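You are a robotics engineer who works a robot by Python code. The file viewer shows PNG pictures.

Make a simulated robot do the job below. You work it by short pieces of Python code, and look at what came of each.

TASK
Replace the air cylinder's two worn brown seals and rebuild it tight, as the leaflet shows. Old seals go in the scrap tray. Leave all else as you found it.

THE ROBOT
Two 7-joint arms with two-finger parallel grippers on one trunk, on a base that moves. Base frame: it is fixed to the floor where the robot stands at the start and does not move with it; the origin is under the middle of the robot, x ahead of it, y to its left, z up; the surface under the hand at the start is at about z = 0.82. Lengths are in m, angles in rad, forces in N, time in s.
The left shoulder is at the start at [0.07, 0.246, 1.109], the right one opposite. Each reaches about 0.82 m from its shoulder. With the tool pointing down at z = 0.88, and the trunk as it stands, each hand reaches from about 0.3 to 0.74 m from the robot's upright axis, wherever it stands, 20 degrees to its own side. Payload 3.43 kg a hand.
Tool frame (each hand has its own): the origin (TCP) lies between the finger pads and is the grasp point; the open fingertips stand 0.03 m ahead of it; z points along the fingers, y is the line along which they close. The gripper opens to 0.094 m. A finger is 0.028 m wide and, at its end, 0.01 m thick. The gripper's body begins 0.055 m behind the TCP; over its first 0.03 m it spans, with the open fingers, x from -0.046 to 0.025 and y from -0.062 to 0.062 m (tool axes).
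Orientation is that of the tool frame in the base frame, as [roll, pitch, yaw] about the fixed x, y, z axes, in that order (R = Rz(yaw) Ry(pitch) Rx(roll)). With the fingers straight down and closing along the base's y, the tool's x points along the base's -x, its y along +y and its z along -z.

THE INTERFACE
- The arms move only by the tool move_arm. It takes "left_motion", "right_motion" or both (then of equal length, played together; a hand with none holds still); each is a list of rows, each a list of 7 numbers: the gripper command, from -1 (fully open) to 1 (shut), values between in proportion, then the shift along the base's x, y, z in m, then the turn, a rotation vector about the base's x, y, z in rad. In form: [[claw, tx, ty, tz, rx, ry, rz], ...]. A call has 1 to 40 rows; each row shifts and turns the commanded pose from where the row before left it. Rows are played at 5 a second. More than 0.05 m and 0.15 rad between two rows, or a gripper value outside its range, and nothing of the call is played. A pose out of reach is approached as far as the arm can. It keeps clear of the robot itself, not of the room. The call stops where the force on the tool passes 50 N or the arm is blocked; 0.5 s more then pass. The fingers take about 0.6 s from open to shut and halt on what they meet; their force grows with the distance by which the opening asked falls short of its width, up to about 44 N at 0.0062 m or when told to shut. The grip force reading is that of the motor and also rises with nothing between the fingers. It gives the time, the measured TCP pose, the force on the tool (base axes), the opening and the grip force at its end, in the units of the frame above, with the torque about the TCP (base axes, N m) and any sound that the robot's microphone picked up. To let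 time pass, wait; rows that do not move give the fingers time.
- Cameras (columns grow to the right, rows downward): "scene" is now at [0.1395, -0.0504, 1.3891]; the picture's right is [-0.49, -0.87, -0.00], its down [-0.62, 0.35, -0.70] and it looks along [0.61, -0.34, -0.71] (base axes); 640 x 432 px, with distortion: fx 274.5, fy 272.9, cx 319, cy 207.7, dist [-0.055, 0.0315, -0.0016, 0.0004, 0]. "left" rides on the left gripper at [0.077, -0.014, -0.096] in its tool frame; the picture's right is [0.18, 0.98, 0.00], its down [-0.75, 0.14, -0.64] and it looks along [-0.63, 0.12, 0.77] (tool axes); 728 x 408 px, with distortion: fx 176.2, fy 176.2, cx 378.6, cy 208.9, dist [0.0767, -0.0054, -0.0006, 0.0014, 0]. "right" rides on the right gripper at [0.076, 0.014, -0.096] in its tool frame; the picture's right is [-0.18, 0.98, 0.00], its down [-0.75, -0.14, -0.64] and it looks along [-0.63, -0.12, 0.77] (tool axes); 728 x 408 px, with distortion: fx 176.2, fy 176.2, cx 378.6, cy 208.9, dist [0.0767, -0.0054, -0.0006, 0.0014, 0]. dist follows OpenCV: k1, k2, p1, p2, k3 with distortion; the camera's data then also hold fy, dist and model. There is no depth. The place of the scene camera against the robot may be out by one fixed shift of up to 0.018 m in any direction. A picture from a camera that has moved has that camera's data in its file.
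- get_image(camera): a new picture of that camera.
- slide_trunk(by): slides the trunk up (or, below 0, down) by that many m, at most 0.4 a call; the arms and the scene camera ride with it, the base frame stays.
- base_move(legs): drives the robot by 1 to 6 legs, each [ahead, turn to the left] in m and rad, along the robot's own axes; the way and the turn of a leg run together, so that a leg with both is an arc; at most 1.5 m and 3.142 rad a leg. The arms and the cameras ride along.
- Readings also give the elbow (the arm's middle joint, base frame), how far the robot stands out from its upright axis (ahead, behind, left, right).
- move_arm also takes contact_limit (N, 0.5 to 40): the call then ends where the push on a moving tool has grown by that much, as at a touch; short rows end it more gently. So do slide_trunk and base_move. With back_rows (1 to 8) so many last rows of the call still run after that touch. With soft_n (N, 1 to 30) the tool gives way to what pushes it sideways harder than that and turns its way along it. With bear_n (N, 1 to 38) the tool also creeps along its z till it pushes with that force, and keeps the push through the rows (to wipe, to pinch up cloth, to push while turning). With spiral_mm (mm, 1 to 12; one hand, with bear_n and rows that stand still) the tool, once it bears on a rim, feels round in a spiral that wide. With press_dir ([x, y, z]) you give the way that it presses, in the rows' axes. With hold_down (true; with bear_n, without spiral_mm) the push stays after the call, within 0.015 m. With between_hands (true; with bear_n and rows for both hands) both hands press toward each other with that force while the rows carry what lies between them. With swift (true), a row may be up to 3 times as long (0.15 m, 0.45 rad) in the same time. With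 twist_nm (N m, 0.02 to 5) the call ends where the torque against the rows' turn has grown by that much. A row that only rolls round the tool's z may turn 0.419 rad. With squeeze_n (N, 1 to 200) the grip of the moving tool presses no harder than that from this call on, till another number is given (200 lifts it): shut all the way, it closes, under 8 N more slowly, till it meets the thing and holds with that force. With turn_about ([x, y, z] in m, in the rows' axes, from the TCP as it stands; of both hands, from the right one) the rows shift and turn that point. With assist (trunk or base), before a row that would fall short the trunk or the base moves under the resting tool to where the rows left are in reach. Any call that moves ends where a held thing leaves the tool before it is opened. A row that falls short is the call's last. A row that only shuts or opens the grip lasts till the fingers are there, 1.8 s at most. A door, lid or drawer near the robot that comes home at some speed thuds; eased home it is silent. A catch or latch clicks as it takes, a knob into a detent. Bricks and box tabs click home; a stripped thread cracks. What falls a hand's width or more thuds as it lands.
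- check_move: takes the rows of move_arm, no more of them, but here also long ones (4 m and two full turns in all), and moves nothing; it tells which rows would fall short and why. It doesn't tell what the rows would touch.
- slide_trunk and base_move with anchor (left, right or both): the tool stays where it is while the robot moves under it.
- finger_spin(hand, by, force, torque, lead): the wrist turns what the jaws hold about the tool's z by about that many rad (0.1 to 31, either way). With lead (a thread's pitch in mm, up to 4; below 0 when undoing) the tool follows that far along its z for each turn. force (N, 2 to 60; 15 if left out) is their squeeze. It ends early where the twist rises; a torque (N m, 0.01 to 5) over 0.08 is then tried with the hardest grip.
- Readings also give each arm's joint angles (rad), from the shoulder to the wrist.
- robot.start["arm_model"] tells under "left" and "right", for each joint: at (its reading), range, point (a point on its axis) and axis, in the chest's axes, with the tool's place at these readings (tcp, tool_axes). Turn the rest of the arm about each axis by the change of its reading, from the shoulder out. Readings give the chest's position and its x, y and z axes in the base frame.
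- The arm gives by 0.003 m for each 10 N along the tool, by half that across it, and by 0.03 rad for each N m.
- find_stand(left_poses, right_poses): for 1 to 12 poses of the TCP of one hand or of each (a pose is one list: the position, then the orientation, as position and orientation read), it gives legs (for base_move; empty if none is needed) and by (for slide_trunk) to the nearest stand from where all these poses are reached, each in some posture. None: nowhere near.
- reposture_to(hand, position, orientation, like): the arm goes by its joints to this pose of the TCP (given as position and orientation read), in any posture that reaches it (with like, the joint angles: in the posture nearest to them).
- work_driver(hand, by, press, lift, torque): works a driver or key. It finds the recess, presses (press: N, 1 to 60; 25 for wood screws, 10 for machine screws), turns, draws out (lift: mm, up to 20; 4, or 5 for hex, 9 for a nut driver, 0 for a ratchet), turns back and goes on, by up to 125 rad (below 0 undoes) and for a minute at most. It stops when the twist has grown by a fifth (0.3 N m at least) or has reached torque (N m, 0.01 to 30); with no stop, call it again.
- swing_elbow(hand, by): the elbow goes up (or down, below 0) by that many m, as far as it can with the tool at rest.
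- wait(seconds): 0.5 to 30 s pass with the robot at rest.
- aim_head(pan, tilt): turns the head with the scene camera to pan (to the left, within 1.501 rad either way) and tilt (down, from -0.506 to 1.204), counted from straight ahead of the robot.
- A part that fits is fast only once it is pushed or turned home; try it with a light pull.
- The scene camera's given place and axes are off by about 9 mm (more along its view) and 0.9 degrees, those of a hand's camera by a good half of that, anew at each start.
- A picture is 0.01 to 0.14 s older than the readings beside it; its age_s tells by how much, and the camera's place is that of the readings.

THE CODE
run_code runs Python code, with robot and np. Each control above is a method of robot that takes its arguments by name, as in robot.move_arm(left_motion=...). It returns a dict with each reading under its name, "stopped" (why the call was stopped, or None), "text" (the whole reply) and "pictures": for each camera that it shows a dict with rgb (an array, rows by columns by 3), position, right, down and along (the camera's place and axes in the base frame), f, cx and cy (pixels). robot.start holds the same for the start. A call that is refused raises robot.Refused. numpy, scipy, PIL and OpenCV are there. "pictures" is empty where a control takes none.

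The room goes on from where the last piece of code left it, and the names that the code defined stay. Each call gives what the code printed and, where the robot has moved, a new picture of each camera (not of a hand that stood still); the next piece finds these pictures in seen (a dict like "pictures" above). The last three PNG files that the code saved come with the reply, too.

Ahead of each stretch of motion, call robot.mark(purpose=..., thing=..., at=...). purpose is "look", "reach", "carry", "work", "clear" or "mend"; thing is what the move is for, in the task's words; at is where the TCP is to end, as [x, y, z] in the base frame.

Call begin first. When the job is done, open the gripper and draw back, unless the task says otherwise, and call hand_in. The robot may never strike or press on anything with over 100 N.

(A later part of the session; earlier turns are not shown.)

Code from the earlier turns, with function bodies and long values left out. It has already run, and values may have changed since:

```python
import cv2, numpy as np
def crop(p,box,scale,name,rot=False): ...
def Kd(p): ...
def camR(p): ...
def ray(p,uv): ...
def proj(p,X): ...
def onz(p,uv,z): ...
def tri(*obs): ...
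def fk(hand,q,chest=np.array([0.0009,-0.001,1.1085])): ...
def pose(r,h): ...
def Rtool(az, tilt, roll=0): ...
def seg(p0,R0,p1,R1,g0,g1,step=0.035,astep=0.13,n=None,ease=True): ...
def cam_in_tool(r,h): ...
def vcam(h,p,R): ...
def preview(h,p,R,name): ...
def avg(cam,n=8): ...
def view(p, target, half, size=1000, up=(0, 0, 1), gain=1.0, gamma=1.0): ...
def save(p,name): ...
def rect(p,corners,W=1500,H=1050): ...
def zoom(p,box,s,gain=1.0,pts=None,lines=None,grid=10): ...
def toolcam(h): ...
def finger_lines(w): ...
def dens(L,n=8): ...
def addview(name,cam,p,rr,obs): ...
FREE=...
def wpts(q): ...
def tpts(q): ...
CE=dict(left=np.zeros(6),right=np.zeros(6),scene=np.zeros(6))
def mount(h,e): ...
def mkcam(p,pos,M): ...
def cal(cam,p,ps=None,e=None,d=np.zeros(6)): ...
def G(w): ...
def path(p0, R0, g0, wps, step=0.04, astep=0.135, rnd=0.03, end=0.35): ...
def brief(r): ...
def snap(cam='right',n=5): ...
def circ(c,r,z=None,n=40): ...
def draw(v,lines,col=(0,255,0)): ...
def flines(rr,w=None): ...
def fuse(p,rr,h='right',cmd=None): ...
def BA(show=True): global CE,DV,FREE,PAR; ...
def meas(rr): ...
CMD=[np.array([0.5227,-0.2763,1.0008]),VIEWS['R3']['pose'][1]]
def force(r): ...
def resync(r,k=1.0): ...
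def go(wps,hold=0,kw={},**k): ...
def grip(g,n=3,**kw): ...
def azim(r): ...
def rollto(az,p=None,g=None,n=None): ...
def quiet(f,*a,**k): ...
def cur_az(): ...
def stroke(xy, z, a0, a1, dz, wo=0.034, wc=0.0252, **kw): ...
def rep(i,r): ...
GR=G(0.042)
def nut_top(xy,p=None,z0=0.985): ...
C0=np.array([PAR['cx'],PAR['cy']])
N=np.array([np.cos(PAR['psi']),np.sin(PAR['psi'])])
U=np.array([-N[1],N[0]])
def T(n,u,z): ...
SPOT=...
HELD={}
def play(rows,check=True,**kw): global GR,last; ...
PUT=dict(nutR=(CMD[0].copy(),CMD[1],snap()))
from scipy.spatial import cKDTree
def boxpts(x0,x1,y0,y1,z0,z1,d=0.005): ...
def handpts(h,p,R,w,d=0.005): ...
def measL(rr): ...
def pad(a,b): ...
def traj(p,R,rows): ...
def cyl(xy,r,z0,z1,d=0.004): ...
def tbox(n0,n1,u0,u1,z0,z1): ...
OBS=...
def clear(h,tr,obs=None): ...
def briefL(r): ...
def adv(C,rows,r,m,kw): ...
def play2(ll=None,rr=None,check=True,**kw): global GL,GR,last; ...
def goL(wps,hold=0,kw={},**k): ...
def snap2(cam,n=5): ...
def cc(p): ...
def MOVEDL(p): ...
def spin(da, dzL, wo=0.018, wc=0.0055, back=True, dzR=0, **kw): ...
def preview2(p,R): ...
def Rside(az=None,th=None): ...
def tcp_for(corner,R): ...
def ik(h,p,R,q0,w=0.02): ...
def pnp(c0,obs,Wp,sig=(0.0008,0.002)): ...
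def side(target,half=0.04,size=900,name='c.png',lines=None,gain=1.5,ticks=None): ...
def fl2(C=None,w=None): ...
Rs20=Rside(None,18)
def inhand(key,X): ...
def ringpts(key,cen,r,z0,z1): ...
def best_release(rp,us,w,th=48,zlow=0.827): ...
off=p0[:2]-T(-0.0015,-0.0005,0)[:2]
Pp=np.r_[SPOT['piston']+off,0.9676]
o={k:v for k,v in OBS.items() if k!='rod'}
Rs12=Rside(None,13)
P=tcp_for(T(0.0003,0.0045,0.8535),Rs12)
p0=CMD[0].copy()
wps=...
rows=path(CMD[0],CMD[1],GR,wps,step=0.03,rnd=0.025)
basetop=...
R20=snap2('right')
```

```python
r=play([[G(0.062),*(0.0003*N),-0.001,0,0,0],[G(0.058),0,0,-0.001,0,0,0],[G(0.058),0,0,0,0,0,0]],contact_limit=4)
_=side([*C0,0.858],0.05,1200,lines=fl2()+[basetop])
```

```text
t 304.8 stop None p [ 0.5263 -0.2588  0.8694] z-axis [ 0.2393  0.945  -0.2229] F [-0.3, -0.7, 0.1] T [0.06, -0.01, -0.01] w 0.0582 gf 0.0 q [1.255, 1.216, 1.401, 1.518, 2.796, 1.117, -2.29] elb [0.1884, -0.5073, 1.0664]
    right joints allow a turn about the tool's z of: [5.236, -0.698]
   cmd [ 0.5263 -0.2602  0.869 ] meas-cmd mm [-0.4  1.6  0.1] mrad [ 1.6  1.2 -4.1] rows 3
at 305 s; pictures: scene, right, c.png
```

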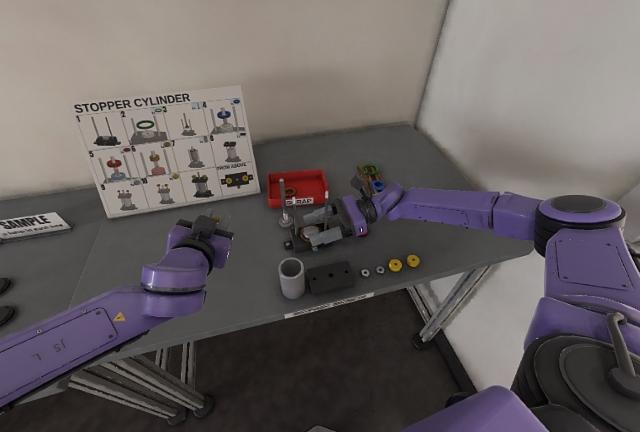

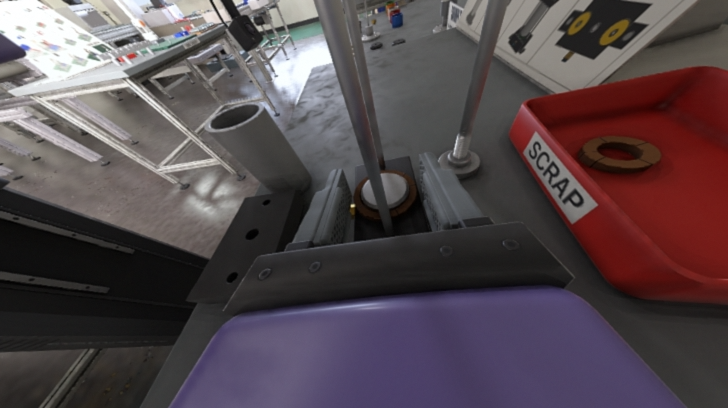

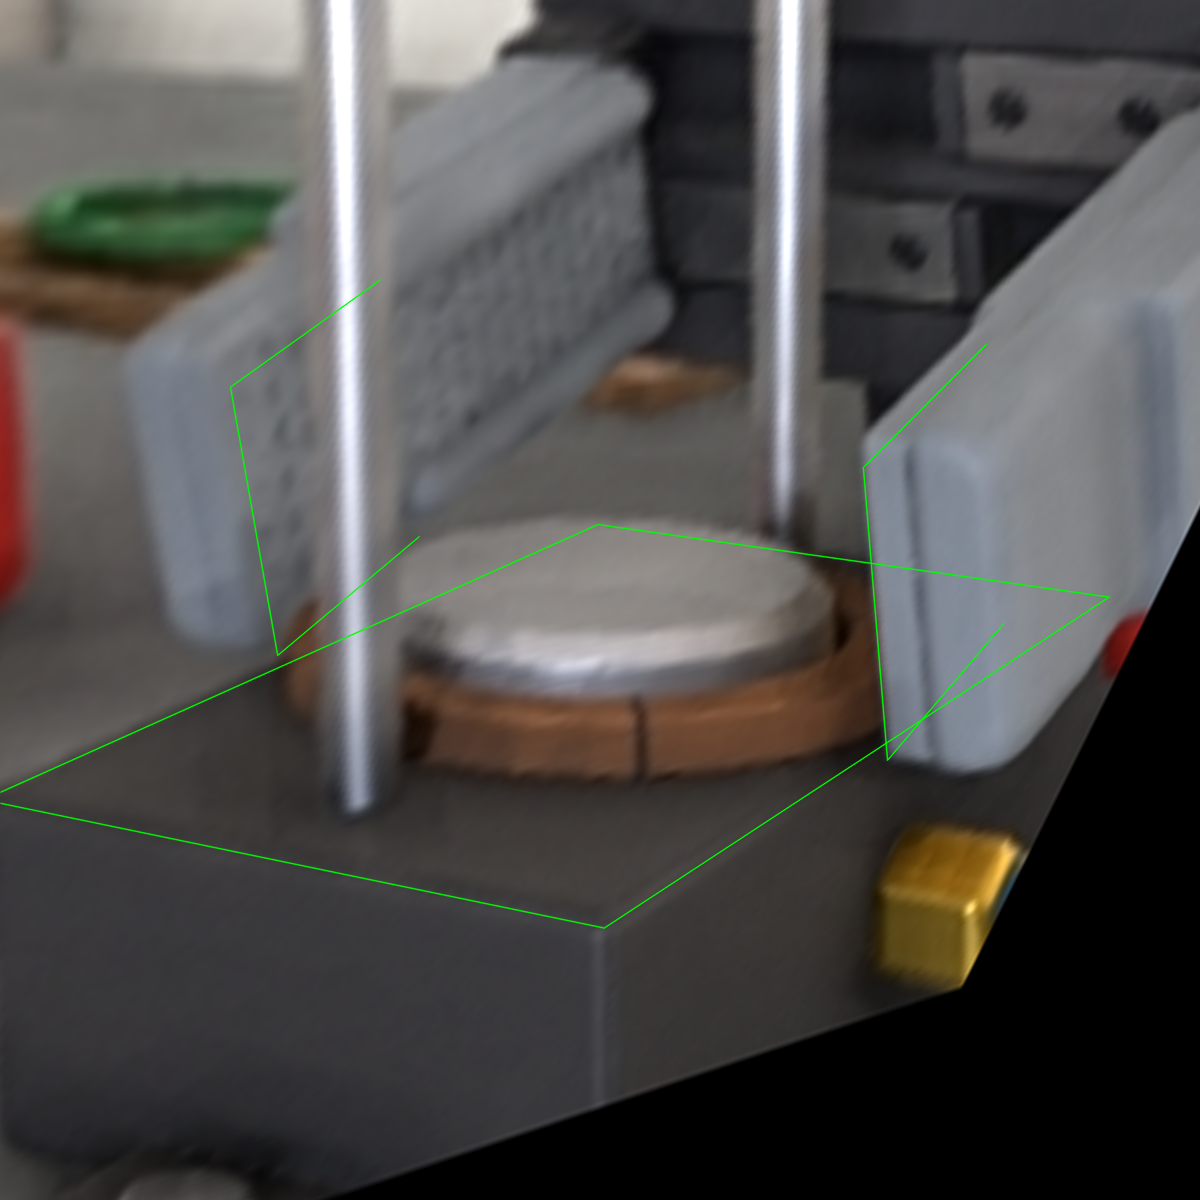

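```python
r=play([[G(0.058),*(-0.0003*N),0.0009,0,0,0],[G(0.058),0,0,0,0,0,0],[G(0.0492),0,0,0,0,0,0],[G(0.0492),0,0,0,0,0,0]])
HELD['oldb']=dict(pic=snap2('right'),cmd=(CMD[0].copy(),CMD[1]))
_=side([*C0,0.858],0.05,1000,lines=fl2()+[basetop],name='a.png')
robot.mark(purpose="carry",thing="worn base seal",at=[0.70,-0.30,0.865])
r=go([(CMD[0]+[0,0,0.016],)],step=0.003,kw=dict(contact_limit=6))
_=side([*C0,0.862],0.05,1000,lines=fl2())
```

```text
t 305.9 stop None p [ 0.5255 -0.2597  0.8709] z-axis [ 0.2403  0.9448 -0.2229] F [-0.4, -0.9, -0.2] T [0.02, -0.03, -0.03] w 0.0521 gf 16.7 q [1.257, 1.222, 1.401, 1.524, 2.796, 1.117, -2.288] elb [0.1887, -0.509, 1.0652]
    right_mean force: [-0.06, -0.25, 0.01]
    right joints allow a turn about the tool's z of: [5.236, -0.698]
   cmd [ 0.526  -0.2602  0.8699] meas-cmd mm [-1.   0.7  0.7] mrad [ 2.3  1.4 -5.1] rows 4
t 307.7 stop None p [ 0.5277 -0.2589  0.8864] z-axis [ 0.2384  0.9452 -0.2229] F [-0.7, -0.2, -0.2] T [0.01, 0.03, 0.0] w 0.0521 gf 17.0 q [1.286, 1.241, 1.407, 1.552, 2.78, 1.11, -2.246] elb [0.1855, -0.5117, 1.0722]
    right joints allow a turn about the tool's z of: [5.236, -0.873]
   cmd [ 0.526  -0.2602  0.8859] meas-cmd mm [0.7 1.5 0.2] mrad [ 2.4  0.5 -3.9] rows 7
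at 308 s; pictures: scene, right, a.png, c.png
```

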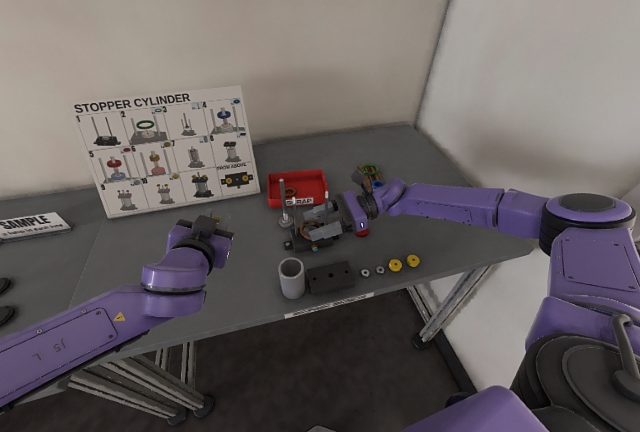

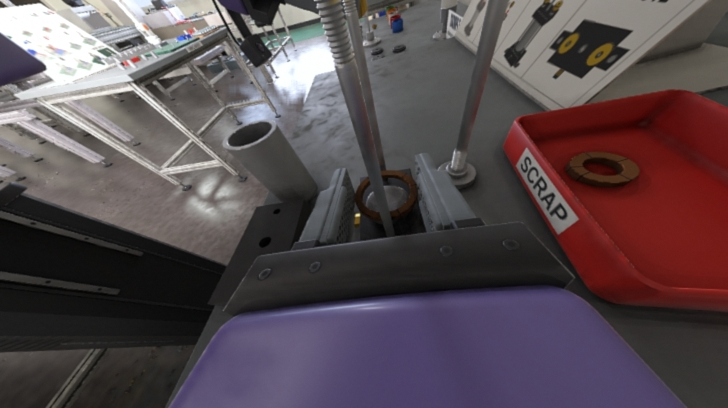

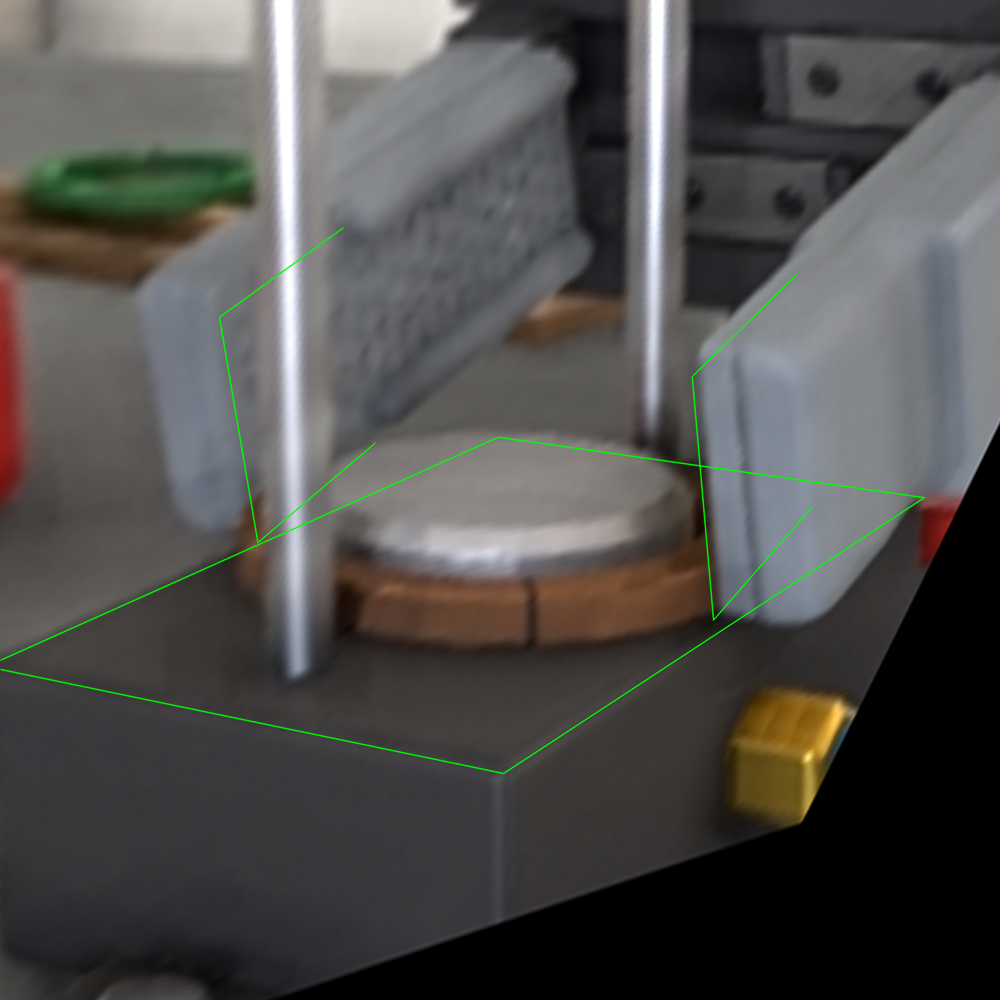

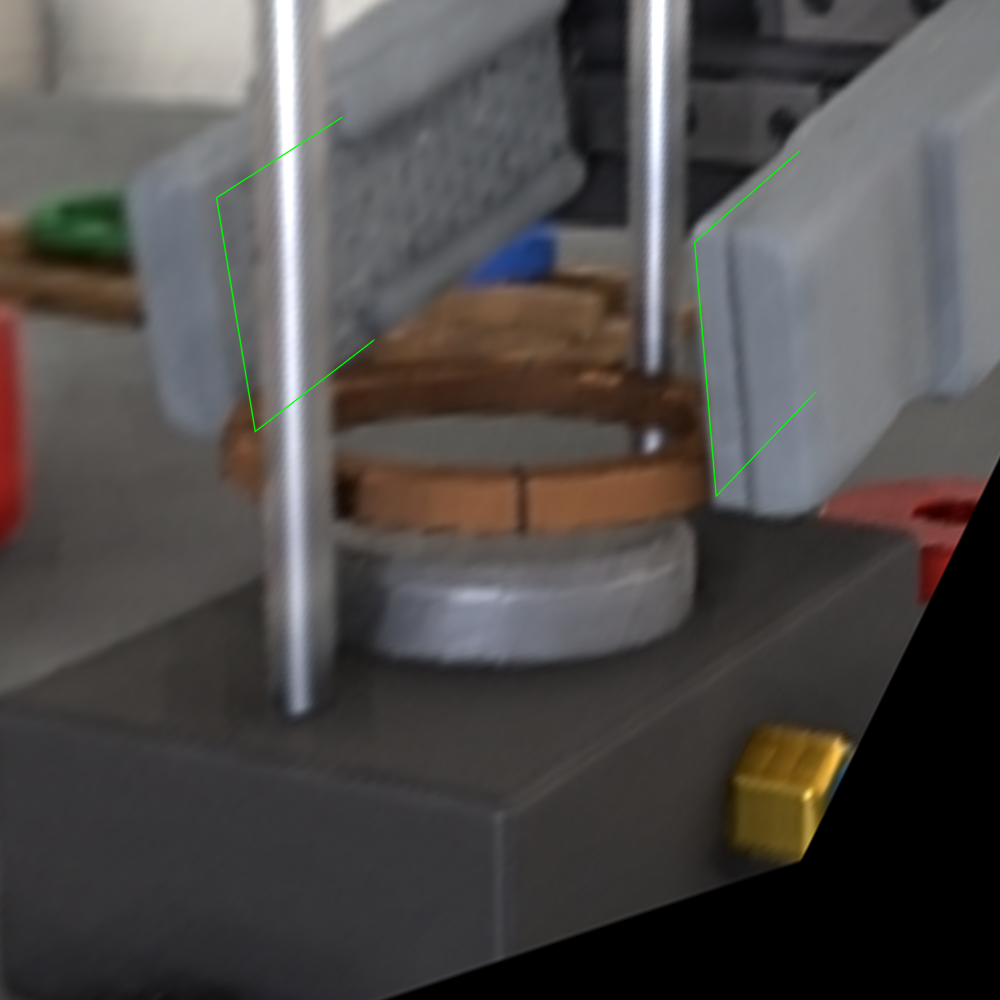

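```python
rp=ringpts('oldb',T(-0.0003,0,0),0.0265,0.8505,0.8557)
b=best_release(rp,(-0.01,-0.02),0.062,th=52,zlow=0.8265); Pt,Rt=b[4],b[5]
p0=CMD[0].copy()
up=[(np.r_[p0[:2],1.018],)]
wps=[(np.r_[p0[:2]+0.09*N-0.03*U,1.03],Rside(68,26)),(np.r_[Pt[:2],0.96],Rt),(Pt+[0,0,0.009],Rt)]
rows=path(CMD[0],CMD[1],GR,up,step=0.018,end=0.6)+path(np.r_[p0[:2],1.018],CMD[1],GR,wps,step=0.03,rnd=0.04)
tr=traj(*CMD,rows); print(len(rows),clear('right',tr[3:]),{k:round(float(min(cKDTree(p+R.apply(rp)).query(o)[0].min() for p,R,w in tr)),4) for k,o in OBS.items()})
print(robot.check_move(right_motion=rows)['text'])
```

```text
[(0.0104, 55, 0.19, -0.01), (0.0099, 55, 0.19, -0.02), (0.0096, 45, 0.19, -0.01), (0.0083, 65, 0.19, -0.01), (0.0081, 45, 0.19, -0.02)]
21 {'table': 0.0282, 'tieL': 0.0318, 'tieR': 0.0214, 'rod': 0.0527, 'barrel': 0.0841, 'base': 0.071, 'tray': 0.0188, 'flange': 0.0744, 'red': 0.0873, 'lug': 0.0826} {'tieL': 0.0064, 'tieR': 0.0066, 'rod': 0.053, 'barrel': 0.0872, 'base': 0.0243, 'tray': 0.0307, 'flange': 0.0643, 'red': 0.0991, 'lug': 0.0502}
every row is in reach
at 308 s; pictures: scene
```

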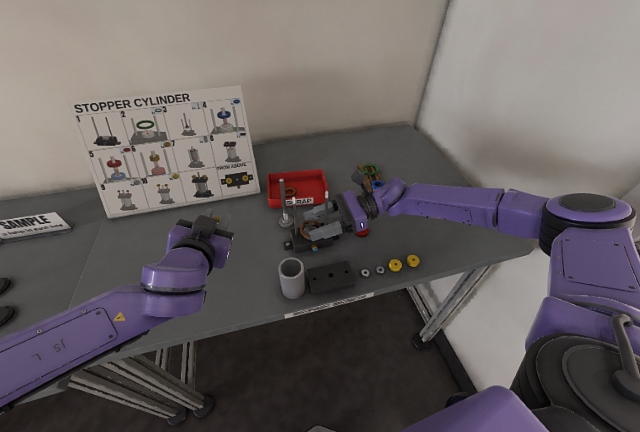

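```python
Rq=snap2('right'); X=onz(cc(Rq),(602,167),0.831); print('first seal n,u',(X[:2]-C0)@N,(X[:2]-C0)@U)
b=best_release(rp,(-0.023,),0.062,th=54,zlow=0.8265); Pt,Rt=b[4],b[5]
wps=[(np.r_[p0[:2]+0.09*N-0.03*U,1.03],Rside(68,26)),(np.r_[Pt[:2],0.96],Rt),(Pt+[0,0,0.010],Rt)]
rows=path(CMD[0],CMD[1],GR,up,step=0.018,end=0.6)+path(np.r_[p0[:2],1.018],CMD[1],GR,wps,step=0.03,rnd=0.04)
robot.mark(purpose="carry",thing="worn base seal",at=Pt.tolist())
r=play(rows)
r=go([(Pt-[0,0,0.002],)],step=0.003,kw=dict(contact_limit=2.5))
```

```text
first seal n,u 0.18765324832238034 0.020602093332820738
[(0.0093, 55, 0.19, -0.023), (0.0076, 45, 0.19, -0.023), (0.0062, 65, 0.19, -0.023), (0.0037, 65, 0.18, -0.023), (0.003, 45, 0.18, -0.023)]
t 312.3 stop None p [ 0.7073 -0.3109  0.8819] z-axis [ 0.3427  0.4842 -0.8051] F [0.0, 0.6, 0.1] T [0.01, 0.0, -0.05] w 0.0521 gf 17.9 q [1.587, 0.679, 1.237, 0.808, 2.063, 1.148, -1.405] elb [0.3119, -0.4038, 1.102]
    right joints allow a turn about the tool's z of: [4.538, -1.571]
   cmd [ 0.7068 -0.3121  0.882 ] meas-cmd mm [0.4 1.4 0.6] mrad [ 3.5 -5.9 -1.8] rows 21
t 313.9 stop None p [ 0.7067 -0.3114  0.8699] z-axis [ 0.3435  0.4836 -0.8051] F [0.2, -0.1, 0.3] T [0.04, 0.01, -0.03] w 0.0521 gf 17.2 q [1.559, 0.674, 1.244, 0.794, 2.072, 1.133, -1.419] elb [0.312, -0.4049, 1.097]
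    right joints allow a turn about the tool's z of: [4.538, -1.571]
   cmd [ 0.7068 -0.3121  0.87  ] meas-cmd mm [-0.4  0.7  0.1] mrad [ 3.2 -5.7 -2.4] rows 6
at 314 s; pictures: scene, right
```

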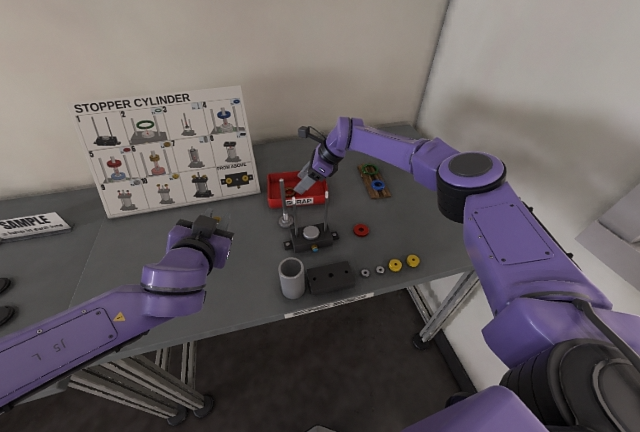

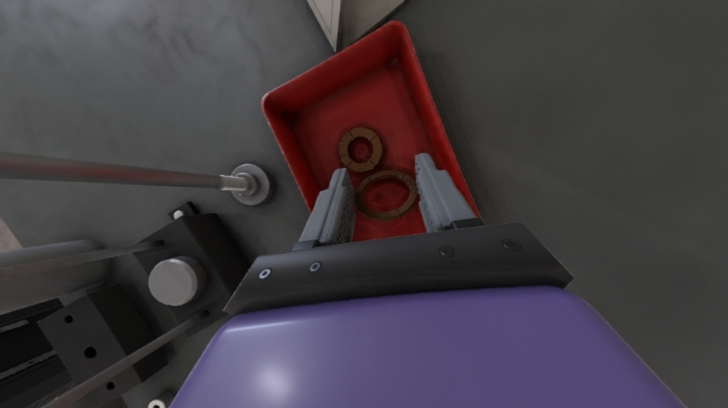

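```python
robot.mark(purpose="clear",thing="worn base seal",at=(CMD[0]+[0,0,0.06]).tolist())
r=grip(G(0.062),2)
Gc=np.array(FREE['green'][:2]); Bc=np.array(FREE['blue'][:2])
ba=np.radians(-19.2); BN=np.array([np.cos(ba),np.sin(ba)]); BU=np.array([-BN[1],BN[0]]); B0=(np.array(FREE['wFL'][:2])+np.array(FREE['wFR'][:2]))/2
def bbox(n0,n1,u0,u1,z0,z1):
    q=boxpts(n0,n1,u0,u1,z0,z1,0.003); return np.c_[B0+q[:,:1]*BN+q[:,1:2]*BU,q[:,2]]
OBS['board']=bbox(0,.16,-.031,.031,.82,.8255); OBS['ridges']=np.vstack([bbox(0.004,.156,.008,.015,.825,.8330),bbox(0.004,.156,-.015,-.008,.825,.8330)]); OBS['blue']=cyl(Bc,.021,.833,.841)
def dvec(az): return np.array([np.cos(np.radians(az)),np.sin(np.radians(az))])
p0=CMD[0].copy()
for az,th in((5,20),(12,20),(20,20),(28,20),(15,24)):
    R=Rside(az,th); P=tcp_for(np.r_[Gc+0.005*dvec(az),0.8318],R)
    wps=[(p0+[0,0,0.07],),(P+np.r_[-0.03*dvec(az),0.075],R,G(0.066)),(P+np.r_[-0.008*dvec(az),0.025],),(P,)]
    rows=path(CMD[0],CMD[1],GR,wps,step=0.035,rnd=0.03)
    q,e=ik('right',P,R,np.array([1.4,0.8,1.0,1.0,2.7,0.7,-1.8]))
    print(az,th,len(rows),robot.check_move(right_motion=rows)['text'][:200],q.round(2),round(e,4),{k:v for k,v in clear('right',[(P,R,0.066),(P,R,0.052)]).items() if k in('table','board','ridges','blue','red')})
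```

```text
t 314.7 stop None p [ 0.7069 -0.3113  0.8696] z-axis [ 0.3435  0.4836 -0.8051] F [0.3, 0.0, 0.5] T [0.02, -0.02, 0.0] w 0.062 gf 0.0 q [1.557, 0.672, 1.244, 0.791, 2.072, 1.133, -1.421] elb [0.3134, -0.4038, 1.098]
    right_mean force: [-0.08, -0.01, -0.22]
    right joints allow a turn about the tool's z of: [4.538, -1.571]
   cmd [ 0.7068 -0.3121  0.87  ] meas-cmd mm [-0.3  0.7 -0.5] mrad [ 2.5 -5.6 -2. ] rows 2
5 20 14 every row is in reach [ 0.87  1.2   1.96  1.17  2.86  0.15 -1.54] 0.0 {'table': 0.0088, 'red': 0.1089, 'board': 0.0038, 'ridges': 0.0008, 'blue': 0.0009}
12 20 13 every row is in reach [ 0.92  1.17  1.93  1.06  2.86  0.38 -1.69] 0.0 {'table': 0.0088, 'red': 0.1222, 'board': 0.0038, 'ridges': 0.0008, 'blue': 0.0009}
20 20 14 every row is in reach [ 1.03  1.11  1.79  0.88  2.86  0.66 -1.85] 0.0 {'table': 0.0088, 'red': 0.1363, 'board': 0.0038, 'ridges': 0.0008, 'blue': 0.0009}
28 20 14 every row is in reach [ 1.15  0.99  1.61  0.6   2.86  0.99 -2.02] 0.0 {'table': 0.0088, 'red': 0.1504, 'board': 0.0038, 'ridges': 0.0005, 'blue': 0.0024}
15 24 13 every row is in reach [ 1.15  1.16  1.62  1.    2.86  0.47 -1.65] 0.0 {'table': 0.0104, 'red': 0.1284, 'board': 0.0054, 'ridges': 0.0028, 'blue': 0.0006}
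at 315 s; pictures: scene, right
```

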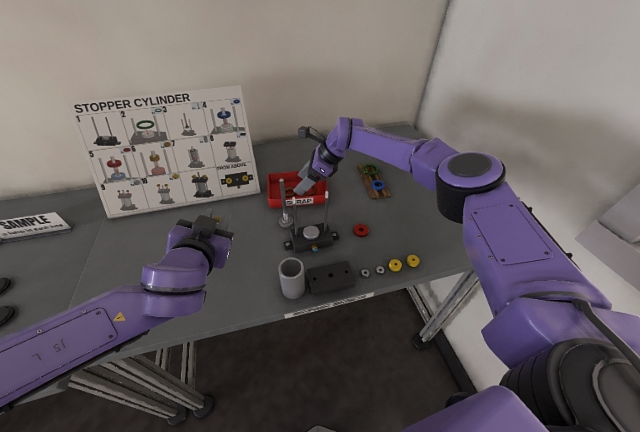

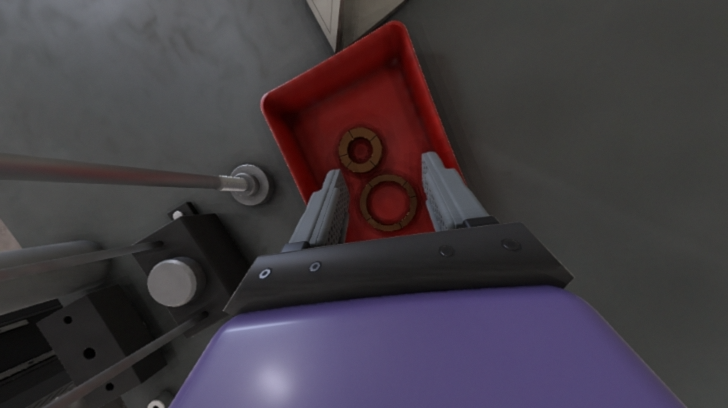

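```python
def handpts(h,p,R,w,d=0.005):
    P=[]
    for s in(-1,1):
        a=boxpts(-.0135,.0135,w/2,w/2+.0105,.005,.0295,d/2);b=boxpts(-.0155,.0155,w/2,w/2+.018,-.055,.005,d)
        for q in(a,b): q=q.copy();q[:,1]*=s;P.append(q)
    P.append(boxpts(-.026,.026,-.062,.062,-.085,-.055,d));P.append(boxpts(-.046,-.025,-.018,.018,-.125,-.055,d));P.append(boxpts(-.032,.032,-.055,.055,-.125,-.085,d))
    a=np.linspace(0,6.28,40)
    for z in np.arange(-.24,-.12,.01): P.append(np.c_[.05*np.cos(a),.05*np.sin(a),np.full(40,z)])
    t,M=mount(h,CE[h]); P.append(t+boxpts(-.024,.024,-.024,.024,-.026,.002,d)@M.T)
    return p+R.apply(np.vstack(P))
azG,thG=20,23
RG=Rside(azG,thG); PG=tcp_for(np.r_[Gc+0.005*dvec(azG),0.8318],RG)
print({k:v for k,v in clear('right',[(PG,RG,0.066),(PG,RG,0.052)]).items() if k in('table','board','ridges','blue','red')})
wps=[(p0+[0,0,0.07],),(PG+np.r_[-0.02*dvec(azG),0.085],RG,G(0.066)),(PG+[0,0,0.028],)]
rows=path(CMD[0],CMD[1],GR,wps,step=0.035,rnd=0.03)
print(clear('right',traj(*CMD,rows)))
robot.mark(purpose="reach",thing="new green seal",at=PG.tolist())
r=play(rows+[[rows[-1][0],0,0,0,0,0,0]])
R21=snap2('right',6); c=cc(R21)
save(zoom(R21,(320,125,450,240),9,1.8,lines=[proj(c,circ(Gc,0.0265,0.8378)),proj(c,circ(Gc,0.021,0.8378))]),'b.png')
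_=side([*Gc,0.84],0.06,900,lines=fl2()+[circ(Gc,0.0265,0.8378),circ(Gc,0.0265,0.833)])
```

```text
{'table': 0.0104, 'red': 0.1412, 'board': 0.0054, 'ridges': 0.0024, 'blue': 0.0067}
{'table': 0.0325, 'tieL': 0.1335, 'tieR': 0.1079, 'rod': 0.0766, 'barrel': 0.2371, 'base': 0.1052, 'tray': 0.0118, 'flange': 0.0765, 'red': 0.1444, 'lug': 0.1314, 'board': 0.0334, 'ridges': 0.0273, 'blue': 0.0285}
t 318.3 stop None p [ 0.6731 -0.5388  0.8829] z-axis [ 0.8659  0.3131 -0.3901] F [0.0, 0.6, -0.7] T [-0.01, -0.01, 0.0] w 0.0648 gf 0.1 q [1.121, 1.164, 1.759, 0.962, 2.663, 0.628, -1.625] elb [0.1996, -0.4994, 1.0525]
    right joints allow a turn about the tool's z of: [4.712, -1.571]
   cmd [ 0.6714 -0.5406  0.8828] meas-cmd mm [0.6 1.4 0.1] mrad [-2.  -1.8 -1.4] rows 14
at 318 s; pictures: scene, right, b.png, c.png
```

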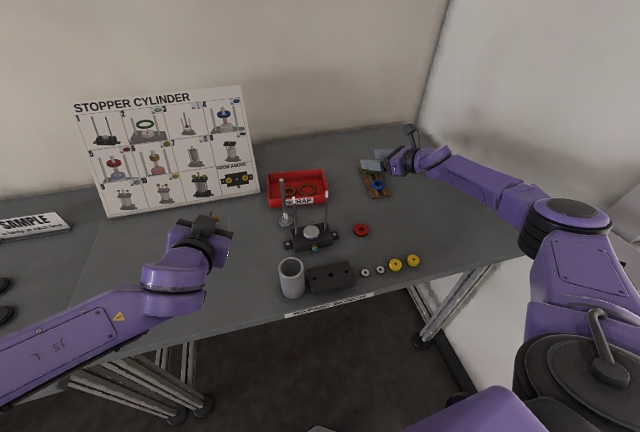

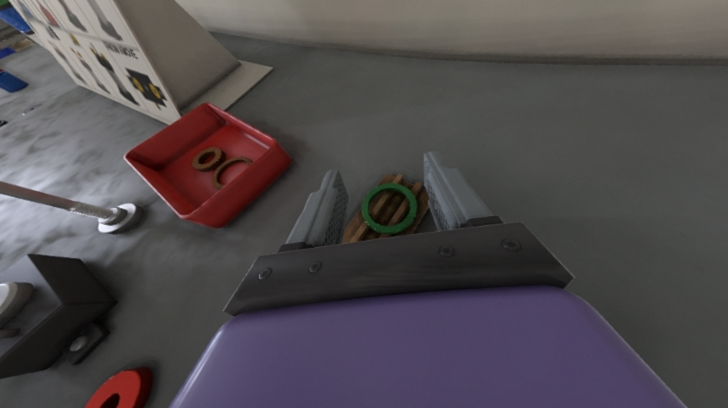

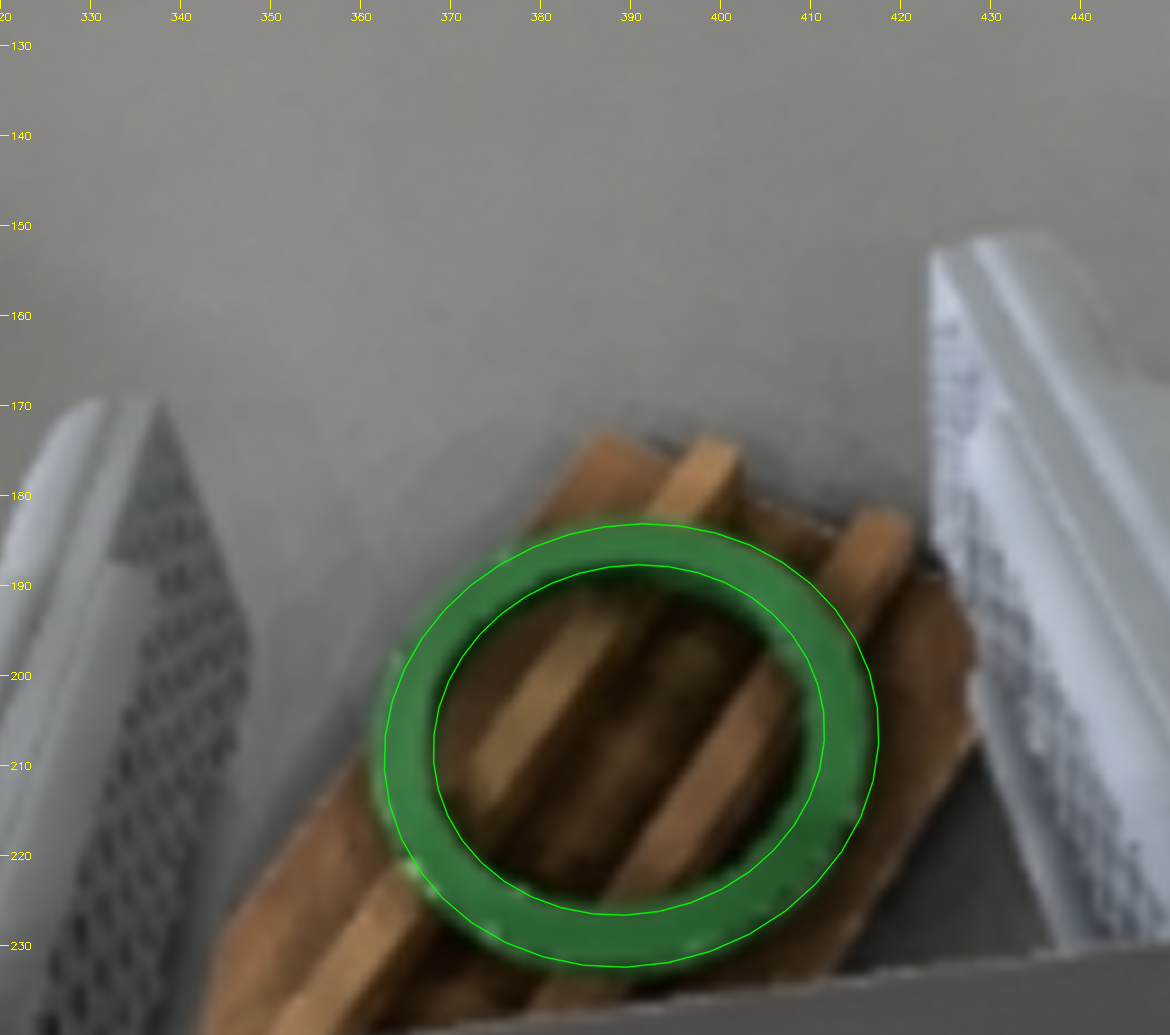

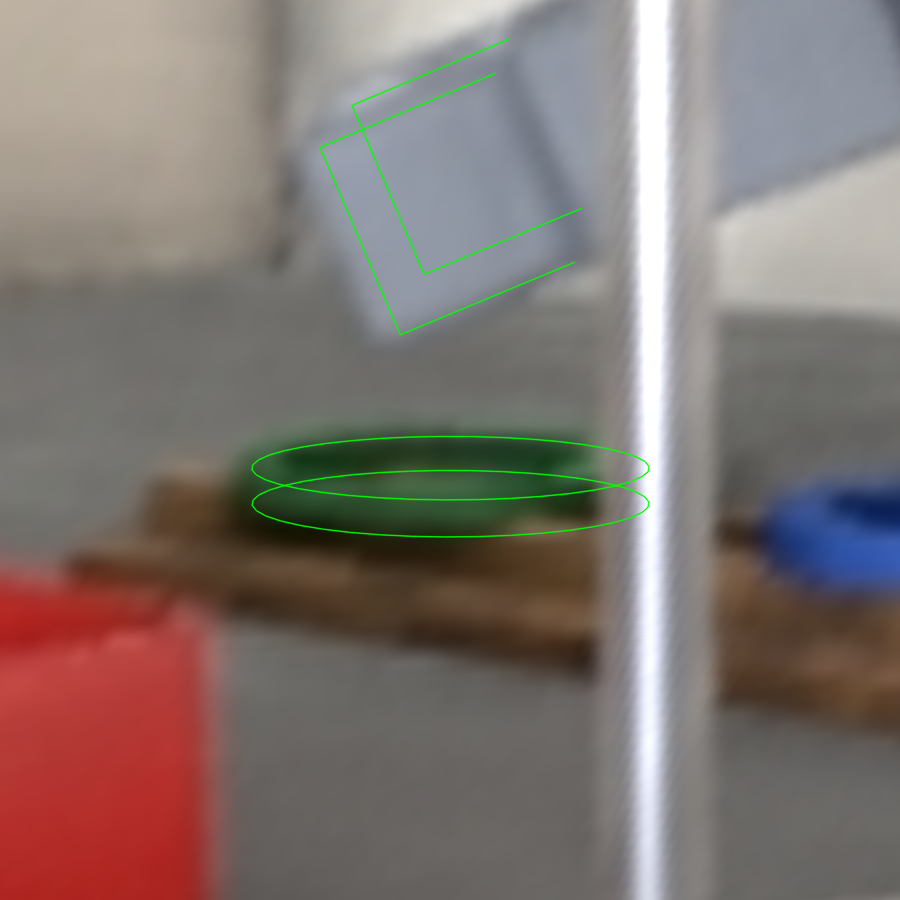

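```python
PG=tcp_for(np.r_[Gc+0.0055*dvec(azG)+0.0004*dvec(azG+90),0.8325],RG)
r=go([(PG,)],step=0.005,kw=dict(contact_limit=3))
R22=snap2('right',6); c=cc(R22)
save(zoom(R22,(320,135,450,240),9,1.8,lines=[proj(c,circ(Gc,0.0265,0.839)),proj(c,circ(Gc,0.0205,0.839))]),'b.png')
_=side([*Gc,0.84],0.05,900,lines=fl2()+[circ(Gc,0.0265,0.839),circ(Gc,0.0265,0.834)])
```

```text
t 320.4 stop None p [ 0.6711 -0.5387  0.8558] z-axis [ 0.8659  0.3131 -0.3901] F [0.8, -0.3, -0.7] T [-0.04, -0.03, 0.02] w 0.0648 gf 0.1 q [0.935, 1.094, 2.011, 0.894, 2.531, 0.661, -1.639] elb [0.2056, -0.4904, 1.0287]
    right joints allow a turn about the tool's z of: [4.712, -1.396]
   cmd [ 0.6718 -0.54    0.8555] meas-cmd mm [-0.2  1.5  0.7] mrad [-1.7 -2.3 -1. ] rows 8
at 320 s; pictures: scene, right, b.png, c.png
```

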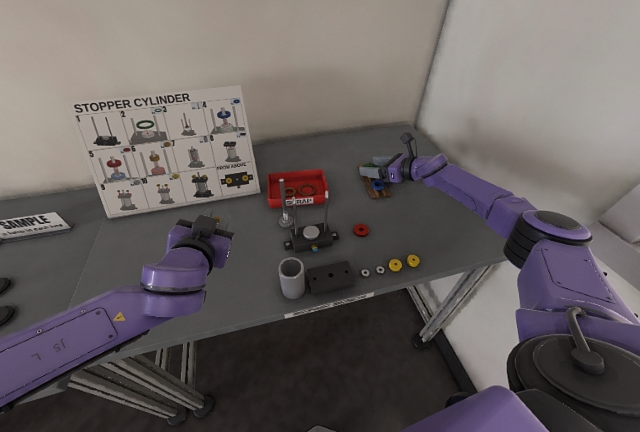

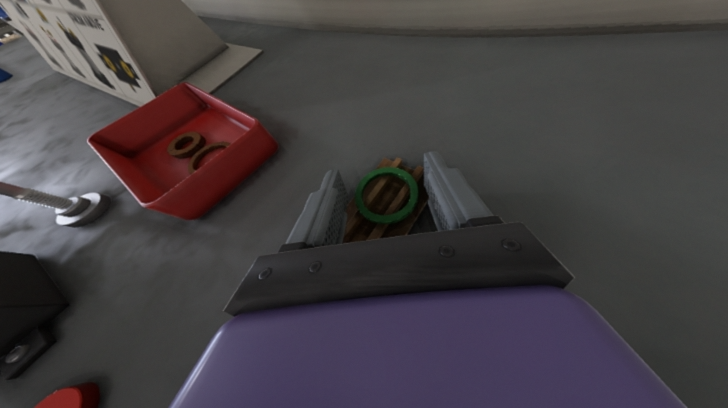

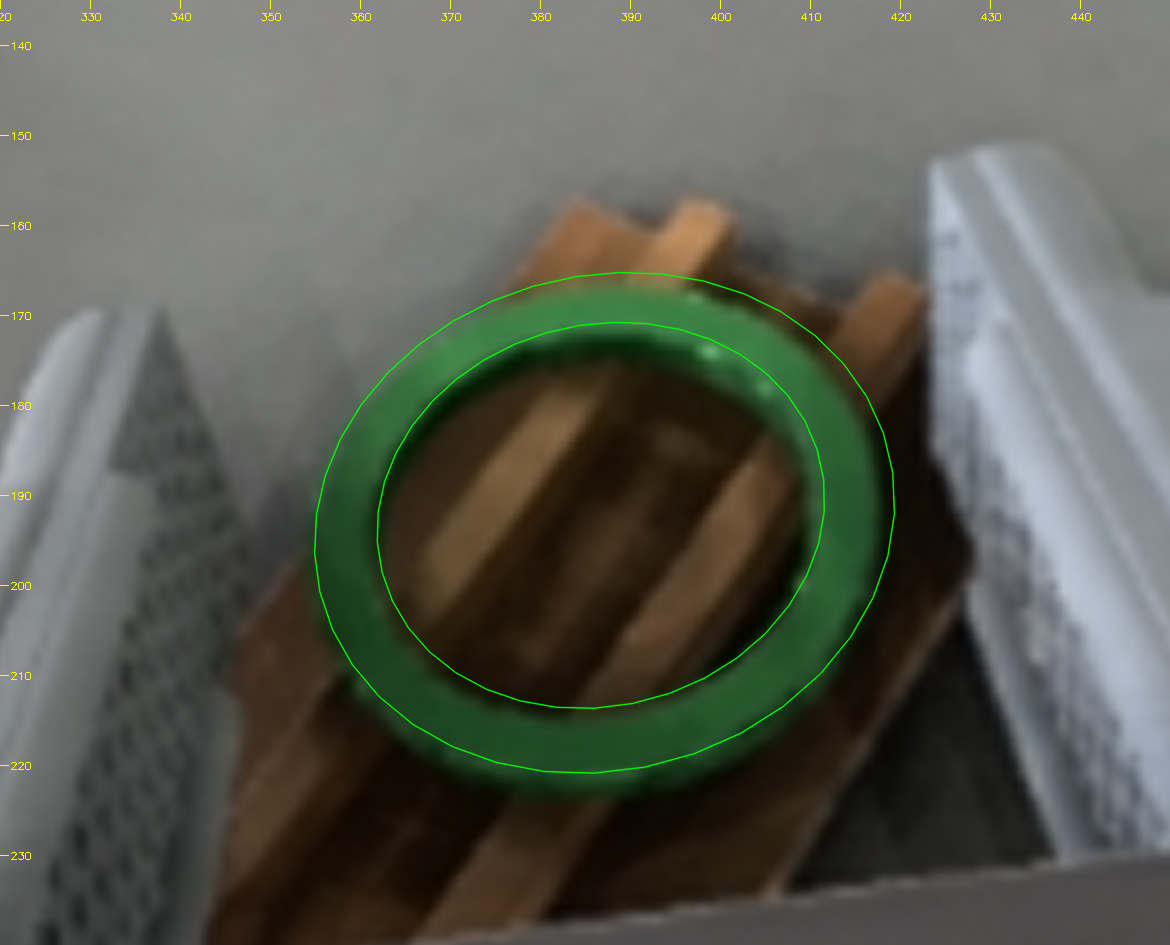

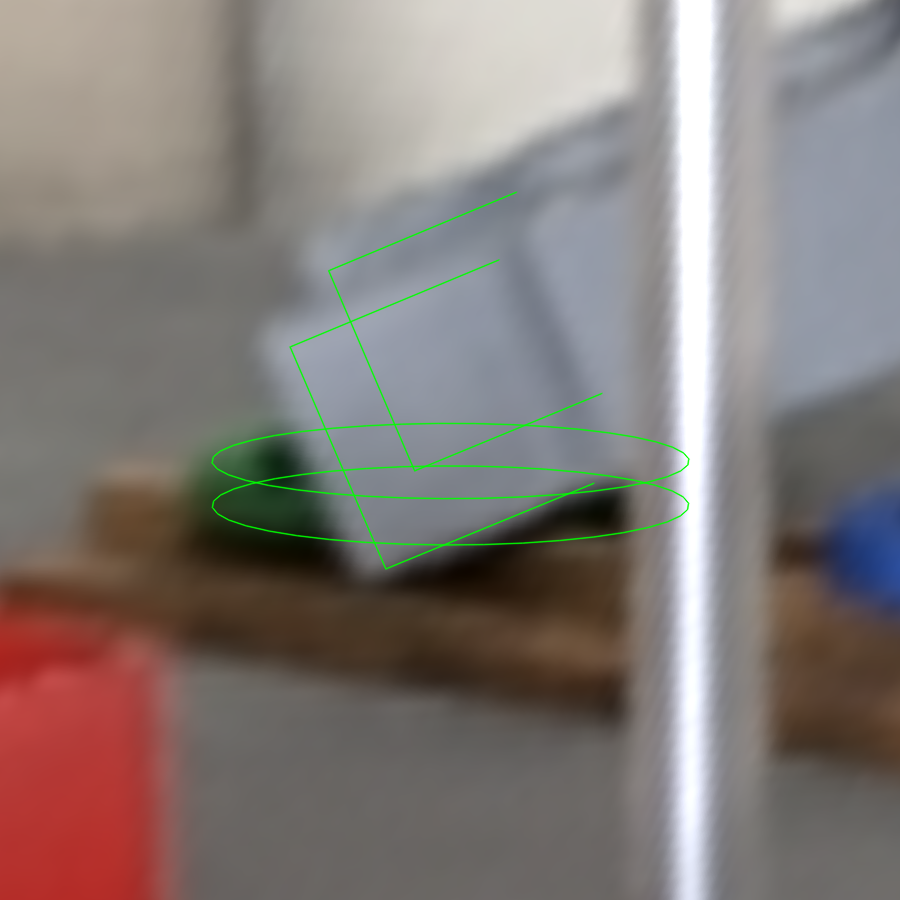

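```python
r=grip(G(0.0488),2)
HELD['green']=dict(pic=snap2('right'),cmd=(CMD[0].copy(),CMD[1]))
RG2=Rside(None,thG); Pc=tcp_for(T(0,0.0062,0.8325),RG2)   # same in-hand offset over the spigot
robot.mark(purpose="carry",thing="new green seal",at=np.r_[Pc[:2],0.873].tolist())
p0=CMD[0].copy()
wps=[(p0+[0,0,0.06],),((p0+Pc)/2*[1,1,0]+[0.02,0.01,1.01],Rside(48,thG)),(np.r_[Pc[:2],1.03],RG2),(np.r_[Pc[:2],0.99],)]
rows=path(CMD[0],CMD[1],GR,wps,step=0.03,rnd=0.02)
rp=ringpts('green',np.r_[Gc,0],0.0265,0.834,0.839); tr=traj(*CMD,rows)
print(len(rows),clear('right',tr[2:]),{k:round(float(min(cKDTree(p+R.apply(rp)).query(o)[0].min() for p,R,w in tr[1:])),4) for k,o in OBS.items()})
r=play(rows+[[GR,0,0,0,0,0,0]])
R23=snap2('right',6); c=cc(R23)
save(zoom(R23,(320,135,450,240),9,1.8),'b.png')
_=side([*C0,0.968],0.045,1000,lines=[circ(C0,0.0265,0.9685),circ(C0,0.0265,0.9735)])
```

```text
t 321.5 stop None p [ 0.6714 -0.5387  0.8557] z-axis [ 0.8659  0.3131 -0.3901] F [-0.1, -0.5, 0.9] T [0.01, 0.01, 0.06] w 0.0517 gf 20.3 q [0.937, 1.093, 2.011, 0.888, 2.531, 0.665, -1.641] elb [0.2056, -0.4904, 1.0287]
    right_mean force: [0.0, 0.38, 0.48]
    right joints allow a turn about the tool's z of: [4.712, -1.396]
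   cmd [ 0.6718 -0.54    0.8555] meas-cmd mm [0.  0.9 0.8] mrad [-1.4 -2.6 -1.9] rows 2
17 {'table': 0.0738, 'tieL': 0.0291, 'tieR': 0.0215, 'rod': 0.0529, 'barrel': 0.101, 'base': 0.1161, 'tray': 0.1041, 'flange': 0.1422, 'red': 0.1443, 'lug': 0.1406, 'board': 0.0688, 'ridges': 0.0613, 'blue': 0.0581} {'tieL': 0.0057, 'tieR': 0.0075, 'rod': 0.0605, 'barrel': 0.1075, 'base': 0.1185, 'tray': 0.1051, 'flange': 0.1458, 'red': 0.1659, 'lug': 0.1412, 'board': 0.0466, 'ridges': 0.0391, 'blue': 0.0446}
t 325.5 stop None p [ 0.5267 -0.2529  0.9891] z-axis [ 0.23    0.8912 -0.3911] F [0.0, 0.2, 0.0] T [0.0, 0.02, 0.0] w 0.0517 gf 20.9 q [1.218, 1.332, 1.848, 1.728, 2.286, 1.136, -1.655] elb [0.1616, -0.5212, 1.0836]
    right joints allow a turn about the tool's z of: [4.712, -1.396]
   cmd [ 0.527  -0.2549  0.99  ] meas-cmd mm [-0.3  1.9 -0.9] mrad [-0.9 -0.5 -6.4] rows 18
at 326 s; pictures: scene, right, b.png, c.png
```

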